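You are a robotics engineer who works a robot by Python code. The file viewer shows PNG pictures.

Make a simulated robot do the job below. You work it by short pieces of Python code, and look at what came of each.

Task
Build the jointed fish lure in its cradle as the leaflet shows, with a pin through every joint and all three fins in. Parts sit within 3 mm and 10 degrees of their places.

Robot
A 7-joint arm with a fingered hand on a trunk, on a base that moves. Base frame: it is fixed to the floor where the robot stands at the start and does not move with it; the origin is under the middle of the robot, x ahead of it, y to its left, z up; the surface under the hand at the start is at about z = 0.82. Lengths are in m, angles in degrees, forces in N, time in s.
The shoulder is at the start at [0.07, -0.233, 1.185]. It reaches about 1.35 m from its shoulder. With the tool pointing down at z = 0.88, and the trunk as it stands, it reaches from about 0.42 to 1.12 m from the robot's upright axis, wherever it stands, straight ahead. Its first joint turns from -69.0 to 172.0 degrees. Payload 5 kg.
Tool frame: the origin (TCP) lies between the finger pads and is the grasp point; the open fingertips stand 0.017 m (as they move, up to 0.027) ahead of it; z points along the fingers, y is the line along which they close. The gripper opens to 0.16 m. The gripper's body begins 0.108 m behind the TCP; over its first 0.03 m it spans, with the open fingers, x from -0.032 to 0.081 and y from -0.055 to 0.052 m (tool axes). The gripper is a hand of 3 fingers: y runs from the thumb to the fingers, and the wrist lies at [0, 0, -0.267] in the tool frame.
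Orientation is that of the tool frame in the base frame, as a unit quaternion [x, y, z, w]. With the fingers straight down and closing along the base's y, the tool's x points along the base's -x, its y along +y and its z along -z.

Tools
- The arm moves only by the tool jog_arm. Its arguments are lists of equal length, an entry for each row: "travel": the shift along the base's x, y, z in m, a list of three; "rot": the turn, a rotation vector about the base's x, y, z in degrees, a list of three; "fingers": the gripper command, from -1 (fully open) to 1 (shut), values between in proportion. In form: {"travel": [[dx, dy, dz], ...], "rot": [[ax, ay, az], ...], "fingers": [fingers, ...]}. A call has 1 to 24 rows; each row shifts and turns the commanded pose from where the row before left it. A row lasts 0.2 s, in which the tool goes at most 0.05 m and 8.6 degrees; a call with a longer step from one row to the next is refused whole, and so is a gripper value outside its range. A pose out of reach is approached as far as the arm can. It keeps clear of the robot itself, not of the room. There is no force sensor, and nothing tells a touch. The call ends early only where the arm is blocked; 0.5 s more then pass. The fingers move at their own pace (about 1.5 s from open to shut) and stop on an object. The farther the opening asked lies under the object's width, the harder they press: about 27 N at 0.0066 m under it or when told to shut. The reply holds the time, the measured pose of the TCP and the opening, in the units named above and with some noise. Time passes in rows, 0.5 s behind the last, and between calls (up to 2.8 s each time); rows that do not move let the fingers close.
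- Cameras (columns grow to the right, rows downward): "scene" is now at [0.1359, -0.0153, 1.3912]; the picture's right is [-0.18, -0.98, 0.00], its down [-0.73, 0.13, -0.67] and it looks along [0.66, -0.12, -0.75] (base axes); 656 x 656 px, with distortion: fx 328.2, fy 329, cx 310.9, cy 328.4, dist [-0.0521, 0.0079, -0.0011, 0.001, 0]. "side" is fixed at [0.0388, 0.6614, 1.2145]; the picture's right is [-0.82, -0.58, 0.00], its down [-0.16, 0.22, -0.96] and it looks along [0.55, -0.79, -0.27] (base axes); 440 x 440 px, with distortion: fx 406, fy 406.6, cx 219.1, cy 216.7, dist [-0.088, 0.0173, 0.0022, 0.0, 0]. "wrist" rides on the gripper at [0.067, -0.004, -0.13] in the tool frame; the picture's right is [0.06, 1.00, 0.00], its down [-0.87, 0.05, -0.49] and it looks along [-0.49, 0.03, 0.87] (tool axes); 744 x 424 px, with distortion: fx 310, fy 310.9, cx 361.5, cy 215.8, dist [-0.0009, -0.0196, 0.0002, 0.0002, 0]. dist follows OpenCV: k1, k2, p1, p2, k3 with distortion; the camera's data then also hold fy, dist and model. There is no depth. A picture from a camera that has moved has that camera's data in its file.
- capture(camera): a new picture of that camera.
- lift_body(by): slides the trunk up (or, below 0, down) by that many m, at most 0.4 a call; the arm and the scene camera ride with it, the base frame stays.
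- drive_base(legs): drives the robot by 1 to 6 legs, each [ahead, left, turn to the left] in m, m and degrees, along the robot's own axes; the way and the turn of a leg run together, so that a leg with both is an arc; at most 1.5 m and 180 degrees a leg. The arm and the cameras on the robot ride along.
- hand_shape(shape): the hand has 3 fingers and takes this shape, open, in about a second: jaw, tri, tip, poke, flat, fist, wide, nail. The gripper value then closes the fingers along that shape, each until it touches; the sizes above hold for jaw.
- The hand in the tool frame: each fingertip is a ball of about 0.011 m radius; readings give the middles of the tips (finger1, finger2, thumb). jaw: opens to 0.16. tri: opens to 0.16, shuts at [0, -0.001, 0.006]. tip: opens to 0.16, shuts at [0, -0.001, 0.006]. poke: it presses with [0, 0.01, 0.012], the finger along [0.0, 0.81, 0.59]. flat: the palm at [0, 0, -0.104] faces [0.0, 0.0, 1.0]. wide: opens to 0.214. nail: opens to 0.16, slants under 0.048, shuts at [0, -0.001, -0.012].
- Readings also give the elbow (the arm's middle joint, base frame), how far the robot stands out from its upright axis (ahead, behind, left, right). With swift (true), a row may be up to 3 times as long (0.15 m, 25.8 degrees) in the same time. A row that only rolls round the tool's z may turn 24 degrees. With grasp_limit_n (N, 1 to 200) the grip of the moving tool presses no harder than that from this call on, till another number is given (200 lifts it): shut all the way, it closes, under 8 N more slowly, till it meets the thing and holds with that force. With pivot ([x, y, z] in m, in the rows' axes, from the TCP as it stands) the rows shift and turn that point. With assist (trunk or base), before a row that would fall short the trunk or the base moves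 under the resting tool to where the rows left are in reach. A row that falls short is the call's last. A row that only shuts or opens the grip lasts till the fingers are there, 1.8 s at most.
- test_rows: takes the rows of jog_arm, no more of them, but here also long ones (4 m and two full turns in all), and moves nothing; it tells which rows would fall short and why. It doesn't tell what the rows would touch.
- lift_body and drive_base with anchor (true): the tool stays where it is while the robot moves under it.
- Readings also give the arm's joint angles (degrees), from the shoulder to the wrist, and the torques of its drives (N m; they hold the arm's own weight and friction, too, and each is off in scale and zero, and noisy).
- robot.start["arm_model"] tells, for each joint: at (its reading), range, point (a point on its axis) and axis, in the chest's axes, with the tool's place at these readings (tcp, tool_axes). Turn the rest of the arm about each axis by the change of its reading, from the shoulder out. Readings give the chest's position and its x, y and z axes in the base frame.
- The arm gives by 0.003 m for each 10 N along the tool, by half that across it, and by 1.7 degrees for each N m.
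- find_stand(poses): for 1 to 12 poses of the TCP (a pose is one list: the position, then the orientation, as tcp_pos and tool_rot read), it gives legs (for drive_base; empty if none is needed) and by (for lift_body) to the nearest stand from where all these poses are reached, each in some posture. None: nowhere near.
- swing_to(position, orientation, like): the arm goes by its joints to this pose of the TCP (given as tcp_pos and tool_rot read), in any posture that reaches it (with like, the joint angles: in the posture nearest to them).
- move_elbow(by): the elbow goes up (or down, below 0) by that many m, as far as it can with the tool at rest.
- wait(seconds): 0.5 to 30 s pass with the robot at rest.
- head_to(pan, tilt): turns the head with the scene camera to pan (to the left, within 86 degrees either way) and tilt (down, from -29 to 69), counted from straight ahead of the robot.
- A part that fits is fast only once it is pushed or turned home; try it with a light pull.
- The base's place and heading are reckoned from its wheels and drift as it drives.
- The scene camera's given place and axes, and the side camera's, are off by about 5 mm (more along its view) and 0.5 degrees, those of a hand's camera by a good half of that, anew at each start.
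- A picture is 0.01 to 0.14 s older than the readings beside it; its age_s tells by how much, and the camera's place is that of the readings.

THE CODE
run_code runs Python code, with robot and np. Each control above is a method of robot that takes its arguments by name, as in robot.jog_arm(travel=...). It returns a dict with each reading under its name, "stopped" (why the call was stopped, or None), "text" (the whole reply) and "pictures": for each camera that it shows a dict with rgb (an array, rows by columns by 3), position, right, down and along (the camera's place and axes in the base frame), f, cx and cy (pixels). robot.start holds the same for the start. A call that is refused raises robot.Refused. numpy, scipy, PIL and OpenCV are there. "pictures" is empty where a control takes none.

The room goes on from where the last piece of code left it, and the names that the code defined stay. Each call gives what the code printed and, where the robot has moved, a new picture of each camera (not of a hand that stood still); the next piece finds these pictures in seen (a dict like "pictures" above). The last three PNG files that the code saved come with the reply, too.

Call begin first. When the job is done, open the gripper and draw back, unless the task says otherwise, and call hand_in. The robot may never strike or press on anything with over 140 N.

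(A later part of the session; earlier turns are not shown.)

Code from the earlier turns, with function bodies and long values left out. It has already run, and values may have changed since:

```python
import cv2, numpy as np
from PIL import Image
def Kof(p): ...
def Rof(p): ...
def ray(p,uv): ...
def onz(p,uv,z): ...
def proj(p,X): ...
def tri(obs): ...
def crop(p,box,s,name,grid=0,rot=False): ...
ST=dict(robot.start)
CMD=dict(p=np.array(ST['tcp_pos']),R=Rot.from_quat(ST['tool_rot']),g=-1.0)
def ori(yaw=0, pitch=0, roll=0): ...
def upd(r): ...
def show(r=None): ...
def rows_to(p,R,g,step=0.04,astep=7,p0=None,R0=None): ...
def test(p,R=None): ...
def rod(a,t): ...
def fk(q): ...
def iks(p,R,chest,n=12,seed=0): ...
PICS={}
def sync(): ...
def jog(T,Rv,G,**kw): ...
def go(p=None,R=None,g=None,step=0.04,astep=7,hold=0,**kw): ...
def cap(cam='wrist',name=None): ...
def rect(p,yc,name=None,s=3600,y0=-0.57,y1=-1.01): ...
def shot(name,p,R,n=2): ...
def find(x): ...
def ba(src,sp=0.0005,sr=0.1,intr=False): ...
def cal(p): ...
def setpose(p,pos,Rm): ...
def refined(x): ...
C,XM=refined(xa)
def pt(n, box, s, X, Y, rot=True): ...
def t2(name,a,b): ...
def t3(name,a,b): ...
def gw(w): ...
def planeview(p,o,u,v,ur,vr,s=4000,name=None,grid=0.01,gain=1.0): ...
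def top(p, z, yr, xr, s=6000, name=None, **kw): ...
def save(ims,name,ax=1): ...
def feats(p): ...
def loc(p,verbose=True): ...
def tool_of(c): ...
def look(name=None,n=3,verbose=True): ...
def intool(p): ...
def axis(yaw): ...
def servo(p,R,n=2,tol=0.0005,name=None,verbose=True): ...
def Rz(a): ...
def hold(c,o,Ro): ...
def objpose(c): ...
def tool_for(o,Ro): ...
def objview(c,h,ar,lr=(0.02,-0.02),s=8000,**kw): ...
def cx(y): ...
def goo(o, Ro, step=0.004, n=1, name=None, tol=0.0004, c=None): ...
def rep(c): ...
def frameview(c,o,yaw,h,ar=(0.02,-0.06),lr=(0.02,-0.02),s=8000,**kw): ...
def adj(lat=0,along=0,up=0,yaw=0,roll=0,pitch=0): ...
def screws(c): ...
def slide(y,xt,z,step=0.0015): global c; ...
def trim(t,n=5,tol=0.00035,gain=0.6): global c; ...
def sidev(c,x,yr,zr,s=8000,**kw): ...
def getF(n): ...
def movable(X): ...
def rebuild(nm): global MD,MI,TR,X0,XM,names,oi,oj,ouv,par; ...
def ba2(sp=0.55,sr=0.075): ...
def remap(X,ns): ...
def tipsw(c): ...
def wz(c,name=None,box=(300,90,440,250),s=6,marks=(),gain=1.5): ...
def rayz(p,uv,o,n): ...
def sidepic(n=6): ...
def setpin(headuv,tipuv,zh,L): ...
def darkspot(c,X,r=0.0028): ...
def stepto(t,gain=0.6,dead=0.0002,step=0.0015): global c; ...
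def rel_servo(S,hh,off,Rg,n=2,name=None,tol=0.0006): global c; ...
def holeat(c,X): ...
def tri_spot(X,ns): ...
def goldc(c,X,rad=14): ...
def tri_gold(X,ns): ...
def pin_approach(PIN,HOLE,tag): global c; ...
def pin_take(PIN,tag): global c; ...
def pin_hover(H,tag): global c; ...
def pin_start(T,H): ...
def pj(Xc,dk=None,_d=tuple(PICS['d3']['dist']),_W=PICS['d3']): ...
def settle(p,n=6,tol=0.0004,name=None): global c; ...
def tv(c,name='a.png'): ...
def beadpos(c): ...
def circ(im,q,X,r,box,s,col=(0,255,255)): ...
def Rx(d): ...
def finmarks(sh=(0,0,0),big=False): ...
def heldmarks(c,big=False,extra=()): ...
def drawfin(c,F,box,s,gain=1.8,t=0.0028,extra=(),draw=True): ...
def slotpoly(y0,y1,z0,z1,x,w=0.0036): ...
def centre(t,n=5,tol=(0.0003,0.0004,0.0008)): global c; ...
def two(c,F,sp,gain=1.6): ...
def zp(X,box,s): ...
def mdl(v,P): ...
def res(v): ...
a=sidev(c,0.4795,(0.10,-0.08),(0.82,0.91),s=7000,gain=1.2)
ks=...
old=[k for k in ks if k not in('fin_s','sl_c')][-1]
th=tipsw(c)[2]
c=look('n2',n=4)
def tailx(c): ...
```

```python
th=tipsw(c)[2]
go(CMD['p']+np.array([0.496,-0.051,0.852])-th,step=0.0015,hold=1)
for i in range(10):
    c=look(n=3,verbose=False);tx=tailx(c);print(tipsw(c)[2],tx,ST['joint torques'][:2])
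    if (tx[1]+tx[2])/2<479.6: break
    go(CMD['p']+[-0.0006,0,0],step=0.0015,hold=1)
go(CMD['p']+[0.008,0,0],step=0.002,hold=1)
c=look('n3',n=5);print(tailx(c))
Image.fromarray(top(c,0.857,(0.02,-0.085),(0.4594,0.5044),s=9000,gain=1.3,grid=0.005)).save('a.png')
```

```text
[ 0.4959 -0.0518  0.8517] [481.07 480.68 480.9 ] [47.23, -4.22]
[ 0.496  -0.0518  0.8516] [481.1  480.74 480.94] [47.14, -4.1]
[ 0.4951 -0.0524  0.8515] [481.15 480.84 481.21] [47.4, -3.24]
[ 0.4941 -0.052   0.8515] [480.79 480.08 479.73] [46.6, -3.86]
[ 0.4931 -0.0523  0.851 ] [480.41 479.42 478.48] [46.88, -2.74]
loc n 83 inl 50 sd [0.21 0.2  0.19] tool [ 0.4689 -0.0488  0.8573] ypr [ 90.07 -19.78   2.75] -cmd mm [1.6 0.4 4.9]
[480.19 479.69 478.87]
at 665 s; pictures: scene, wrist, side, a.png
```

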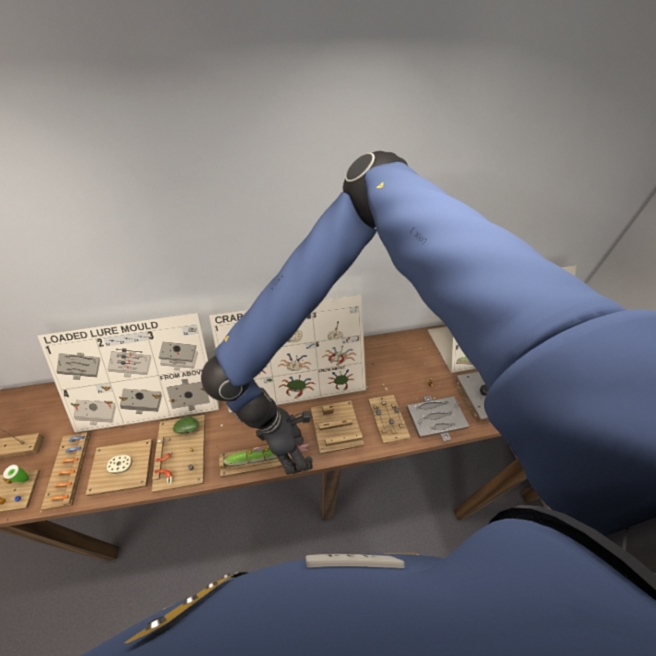

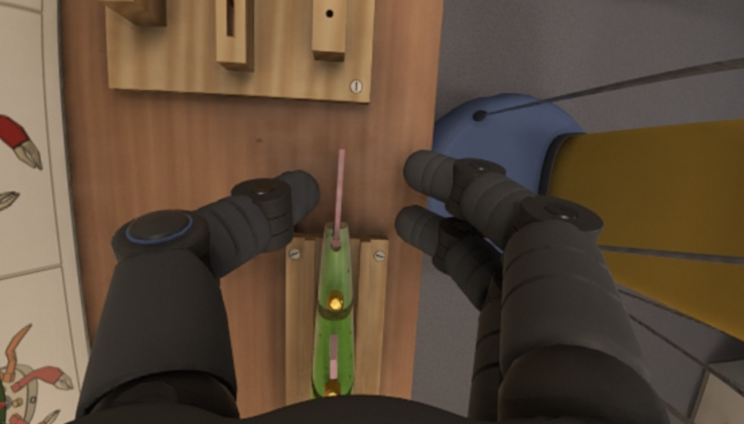

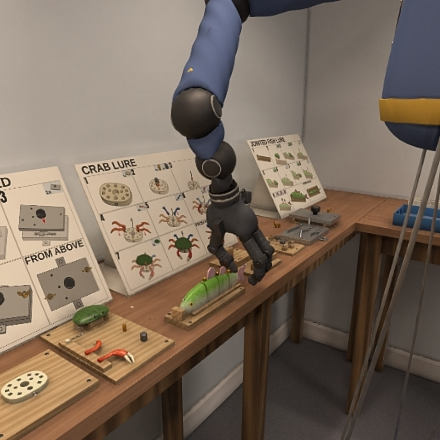

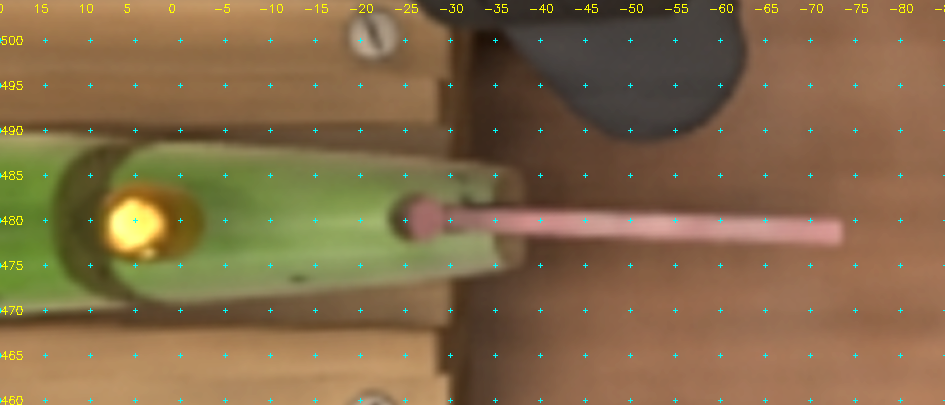

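```python
go(CMD['p']+[0,0,0.09],step=0.01)
go([0.477,0.055,0.95],ori(90,-20),g=gw(0.07),step=0.02,hold=3)
c=look('fin_t2',n=6);print(c['position'])
Image.fromarray(top(c,0.866,(0.17,-0.075),(0.4495,0.5095),s=5500,gain=1.3)).save('a.png')
go([0.485,0.04,0.96],step=0.02,g=-1)
go([0.49,0.04,0.935],ori(0,38),step=0.02,hold=2)
c=look('fin_s2',n=6);print(c['position'])
Image.fromarray(sidev(c,0.4795,(0.17,-0.08),(0.80,0.91),s=5400,gain=1.25)).save('b.png')
print({k:PICS[k]['rgb'].shape for k in PICS if k.startswith('leaf')})
Image.fromarray(np.concatenate([PICS[k]['rgb'] for k in ['leafb0','leafc0','leafc2']],0)).save('l.png')
```

```text
loc n 146 inl 110 sd [0.28 0.22 0.15] tool [0.4783 0.0553 0.957 ] ypr [ 89.82 -19.96  -0.45] -cmd mm [1.3 0.3 7. ]
[0.4807 0.0372 1.1084]
loc n 289 inl 179 sd [0.11 0.14 0.22] tool [0.4919 0.0413 0.9403] ypr [-0.24 38.24 -0.06] -cmd mm [1.9 1.3 5.3]
[0.3538 0.0384 1.0047]
{'leaf1': (424, 744, 3), 'leafb0': (424, 744, 3), 'leafb1': (424, 744, 3), 'leafb2': (424, 744, 3), 'leafc0': (424, 744, 3), 'leafc1': (424, 744, 3), 'leafc2': (424, 744, 3)}
at 674 s; pictures: scene, wrist, side, a.png, b.png, l.png
```

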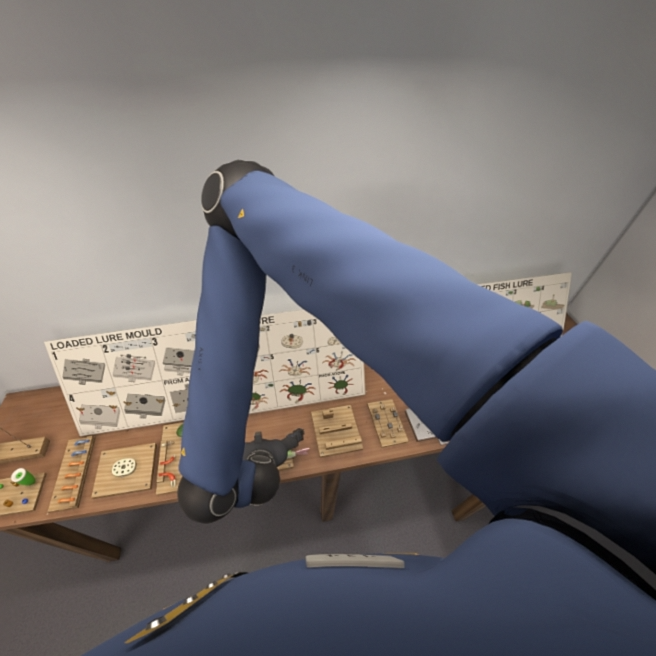

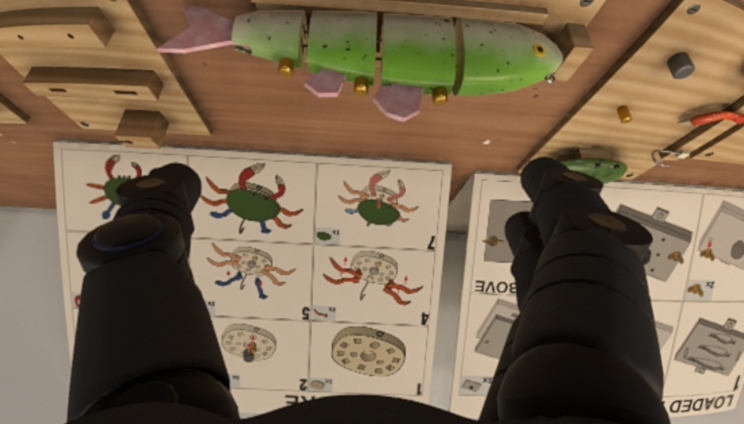

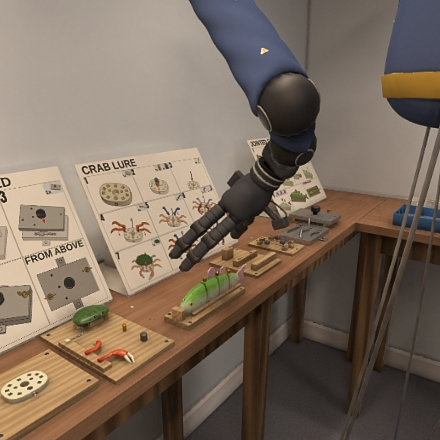

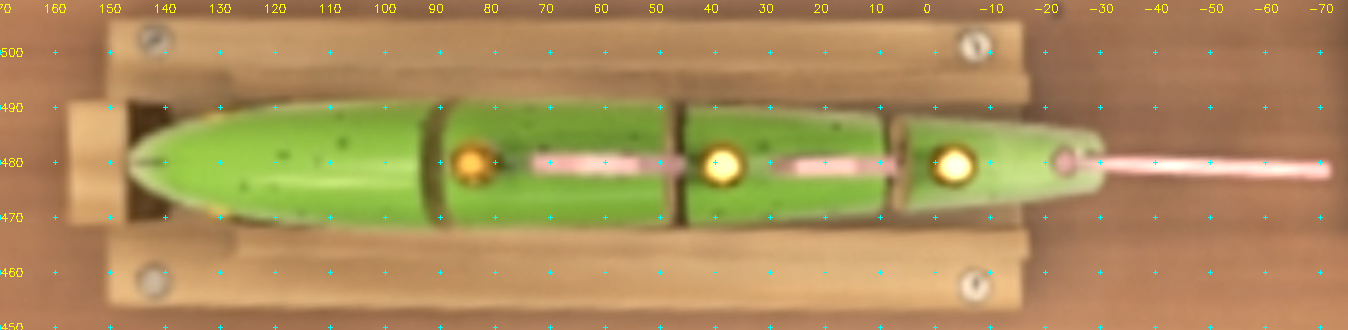

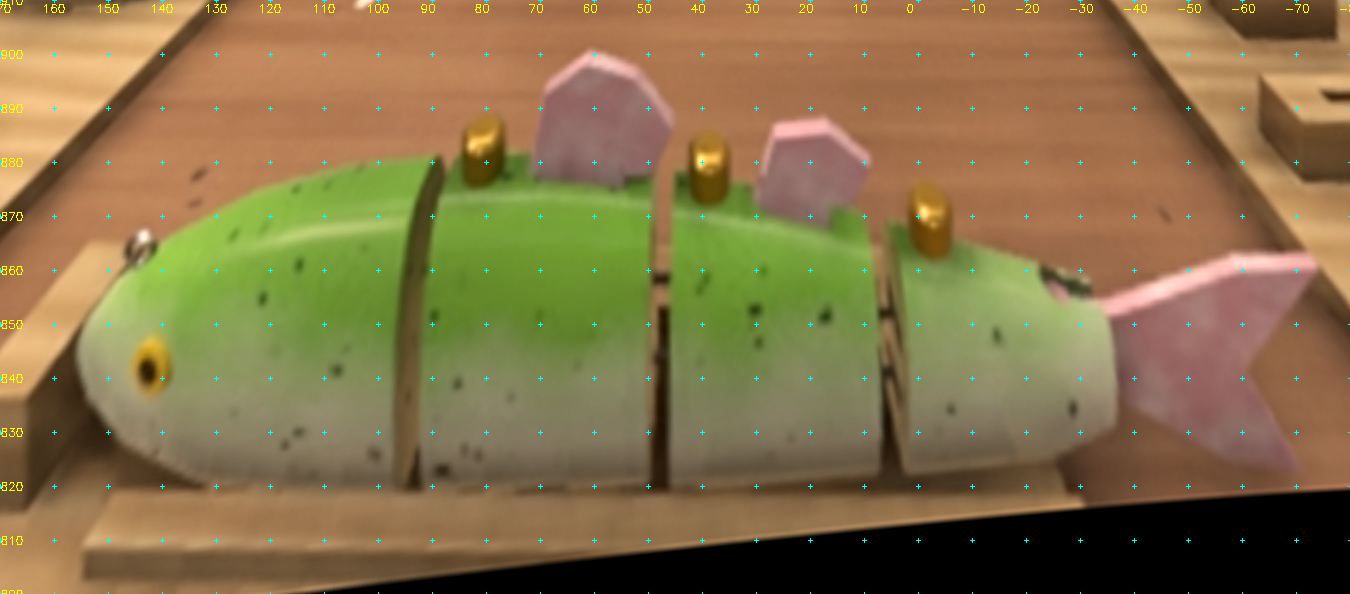

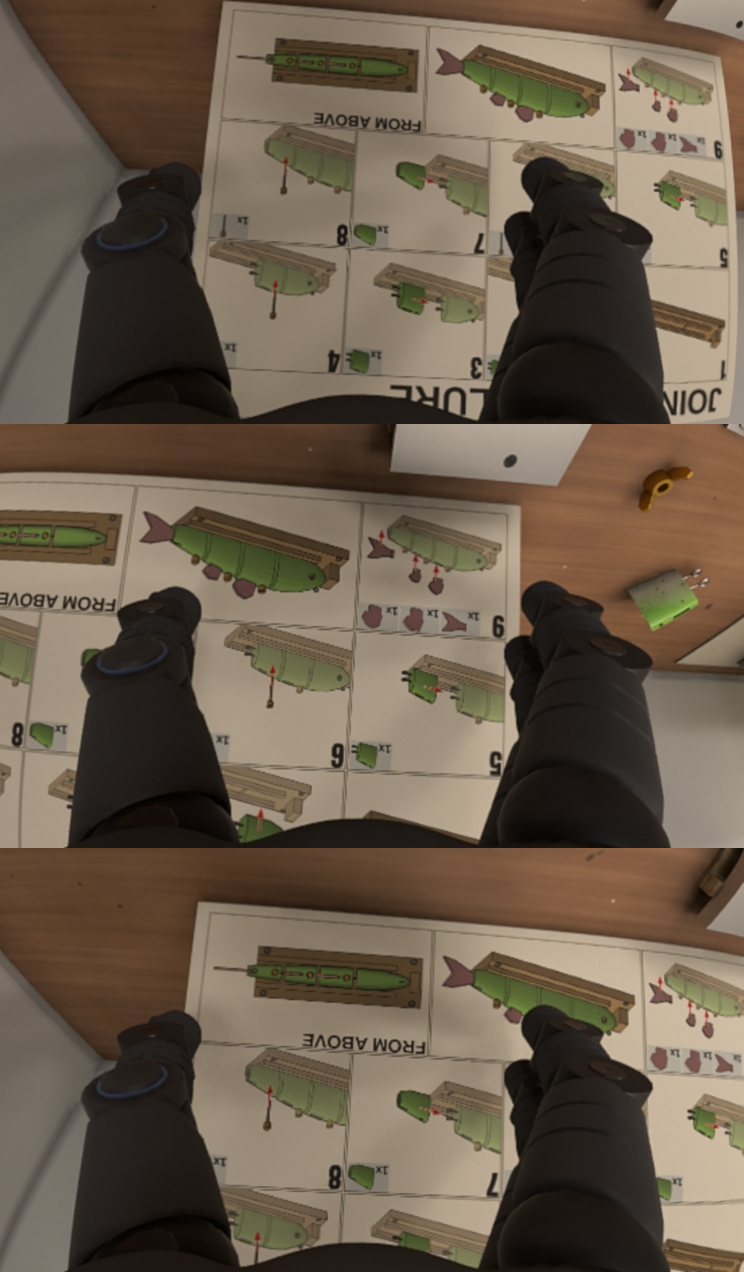

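```python
p=PICS['leafc0']
a=cv2.resize(p['rgb'][70:190,130:360][::-1,::-1],None,fx=5,fy=5,interpolation=cv2.INTER_CUBIC)
Image.fromarray(np.clip(a*1.5,0,255).astype(np.uint8)).save('l.png')
go([0.46,0.02,1.02],ori(0,15),g=-1,step=0.025)
print(test([0.42,-0.20,1.10],ori(0,0)))
go([0.42,-0.20,1.10],ori(0,0),g=-1,step=0.03,hold=2)
robot.wait(seconds=3)
q=sidepic(10)
Image.fromarray(crop(q,(150,240,290,340),7,None)).save('s.png')
print(ST['tcp_pos'],ST['fingertips'])
```

```text
would fall short: row 1 (row 1: joint 3, 4 at its end (1 is at the shoulder); short by 0.099 m and 6.0 degrees; the last pose is in reach with the trunk moved by -0.4 m; with assist the robot looks for a place from which the rows are in reach)
fingertips at the last pose, as now bent (base frame): [[0.407, -0.109, 1.098], [0.437, -0.108, 1.099], [0.421, -0.291, 1.101]]
[0.4388, -0.104, 1.0727] [[0.015, 0.0897, 0.0062], [-0.0147, 0.0916, 0.0056], [0.0004, -0.0912, 0.0048]]
at 681 s; pictures: scene, wrist, side, l.png, s.png
```

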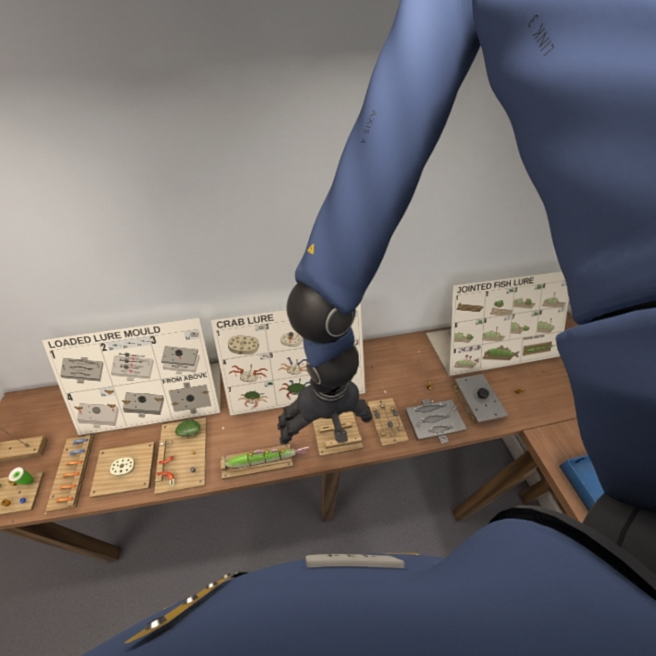

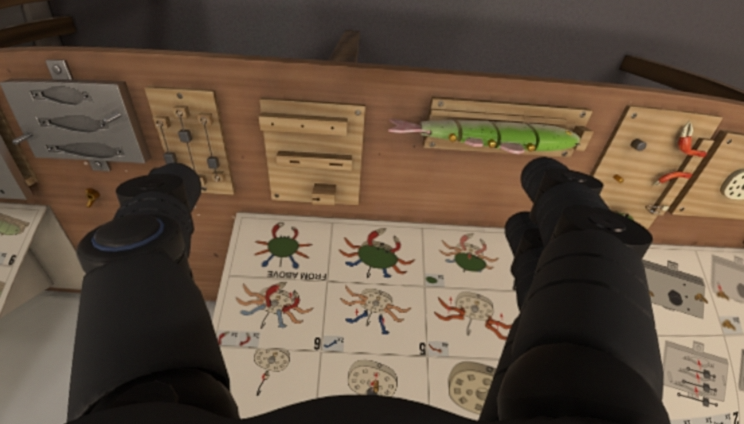

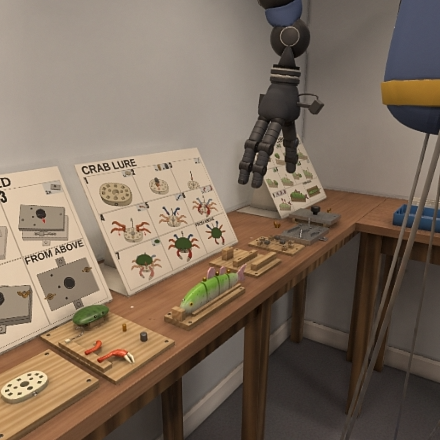

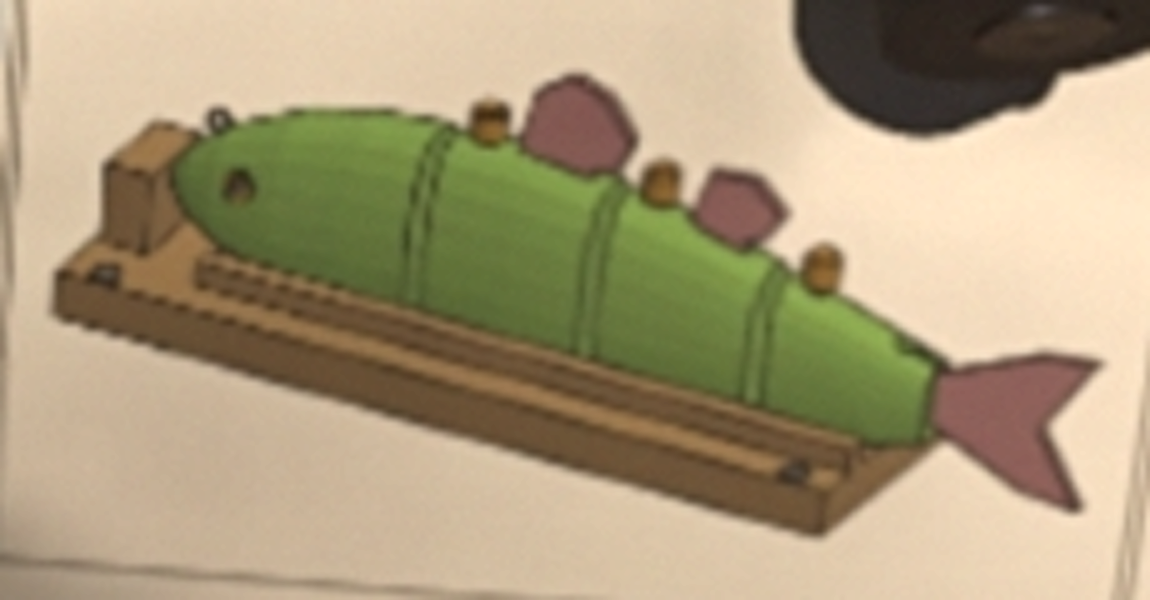

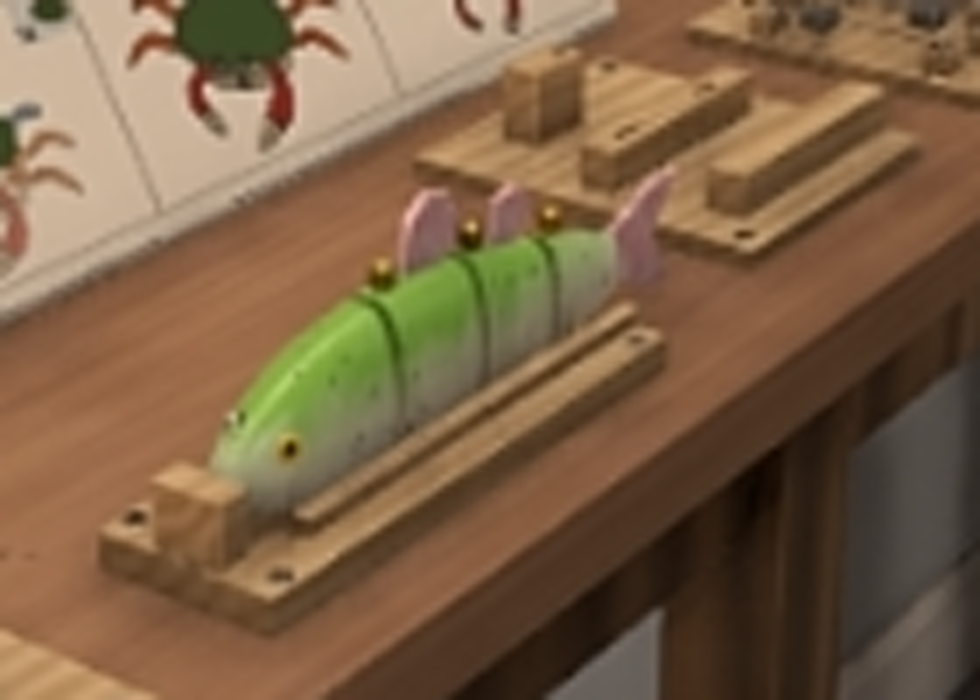

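Request:
hand_in()

```text
Handed in.
```

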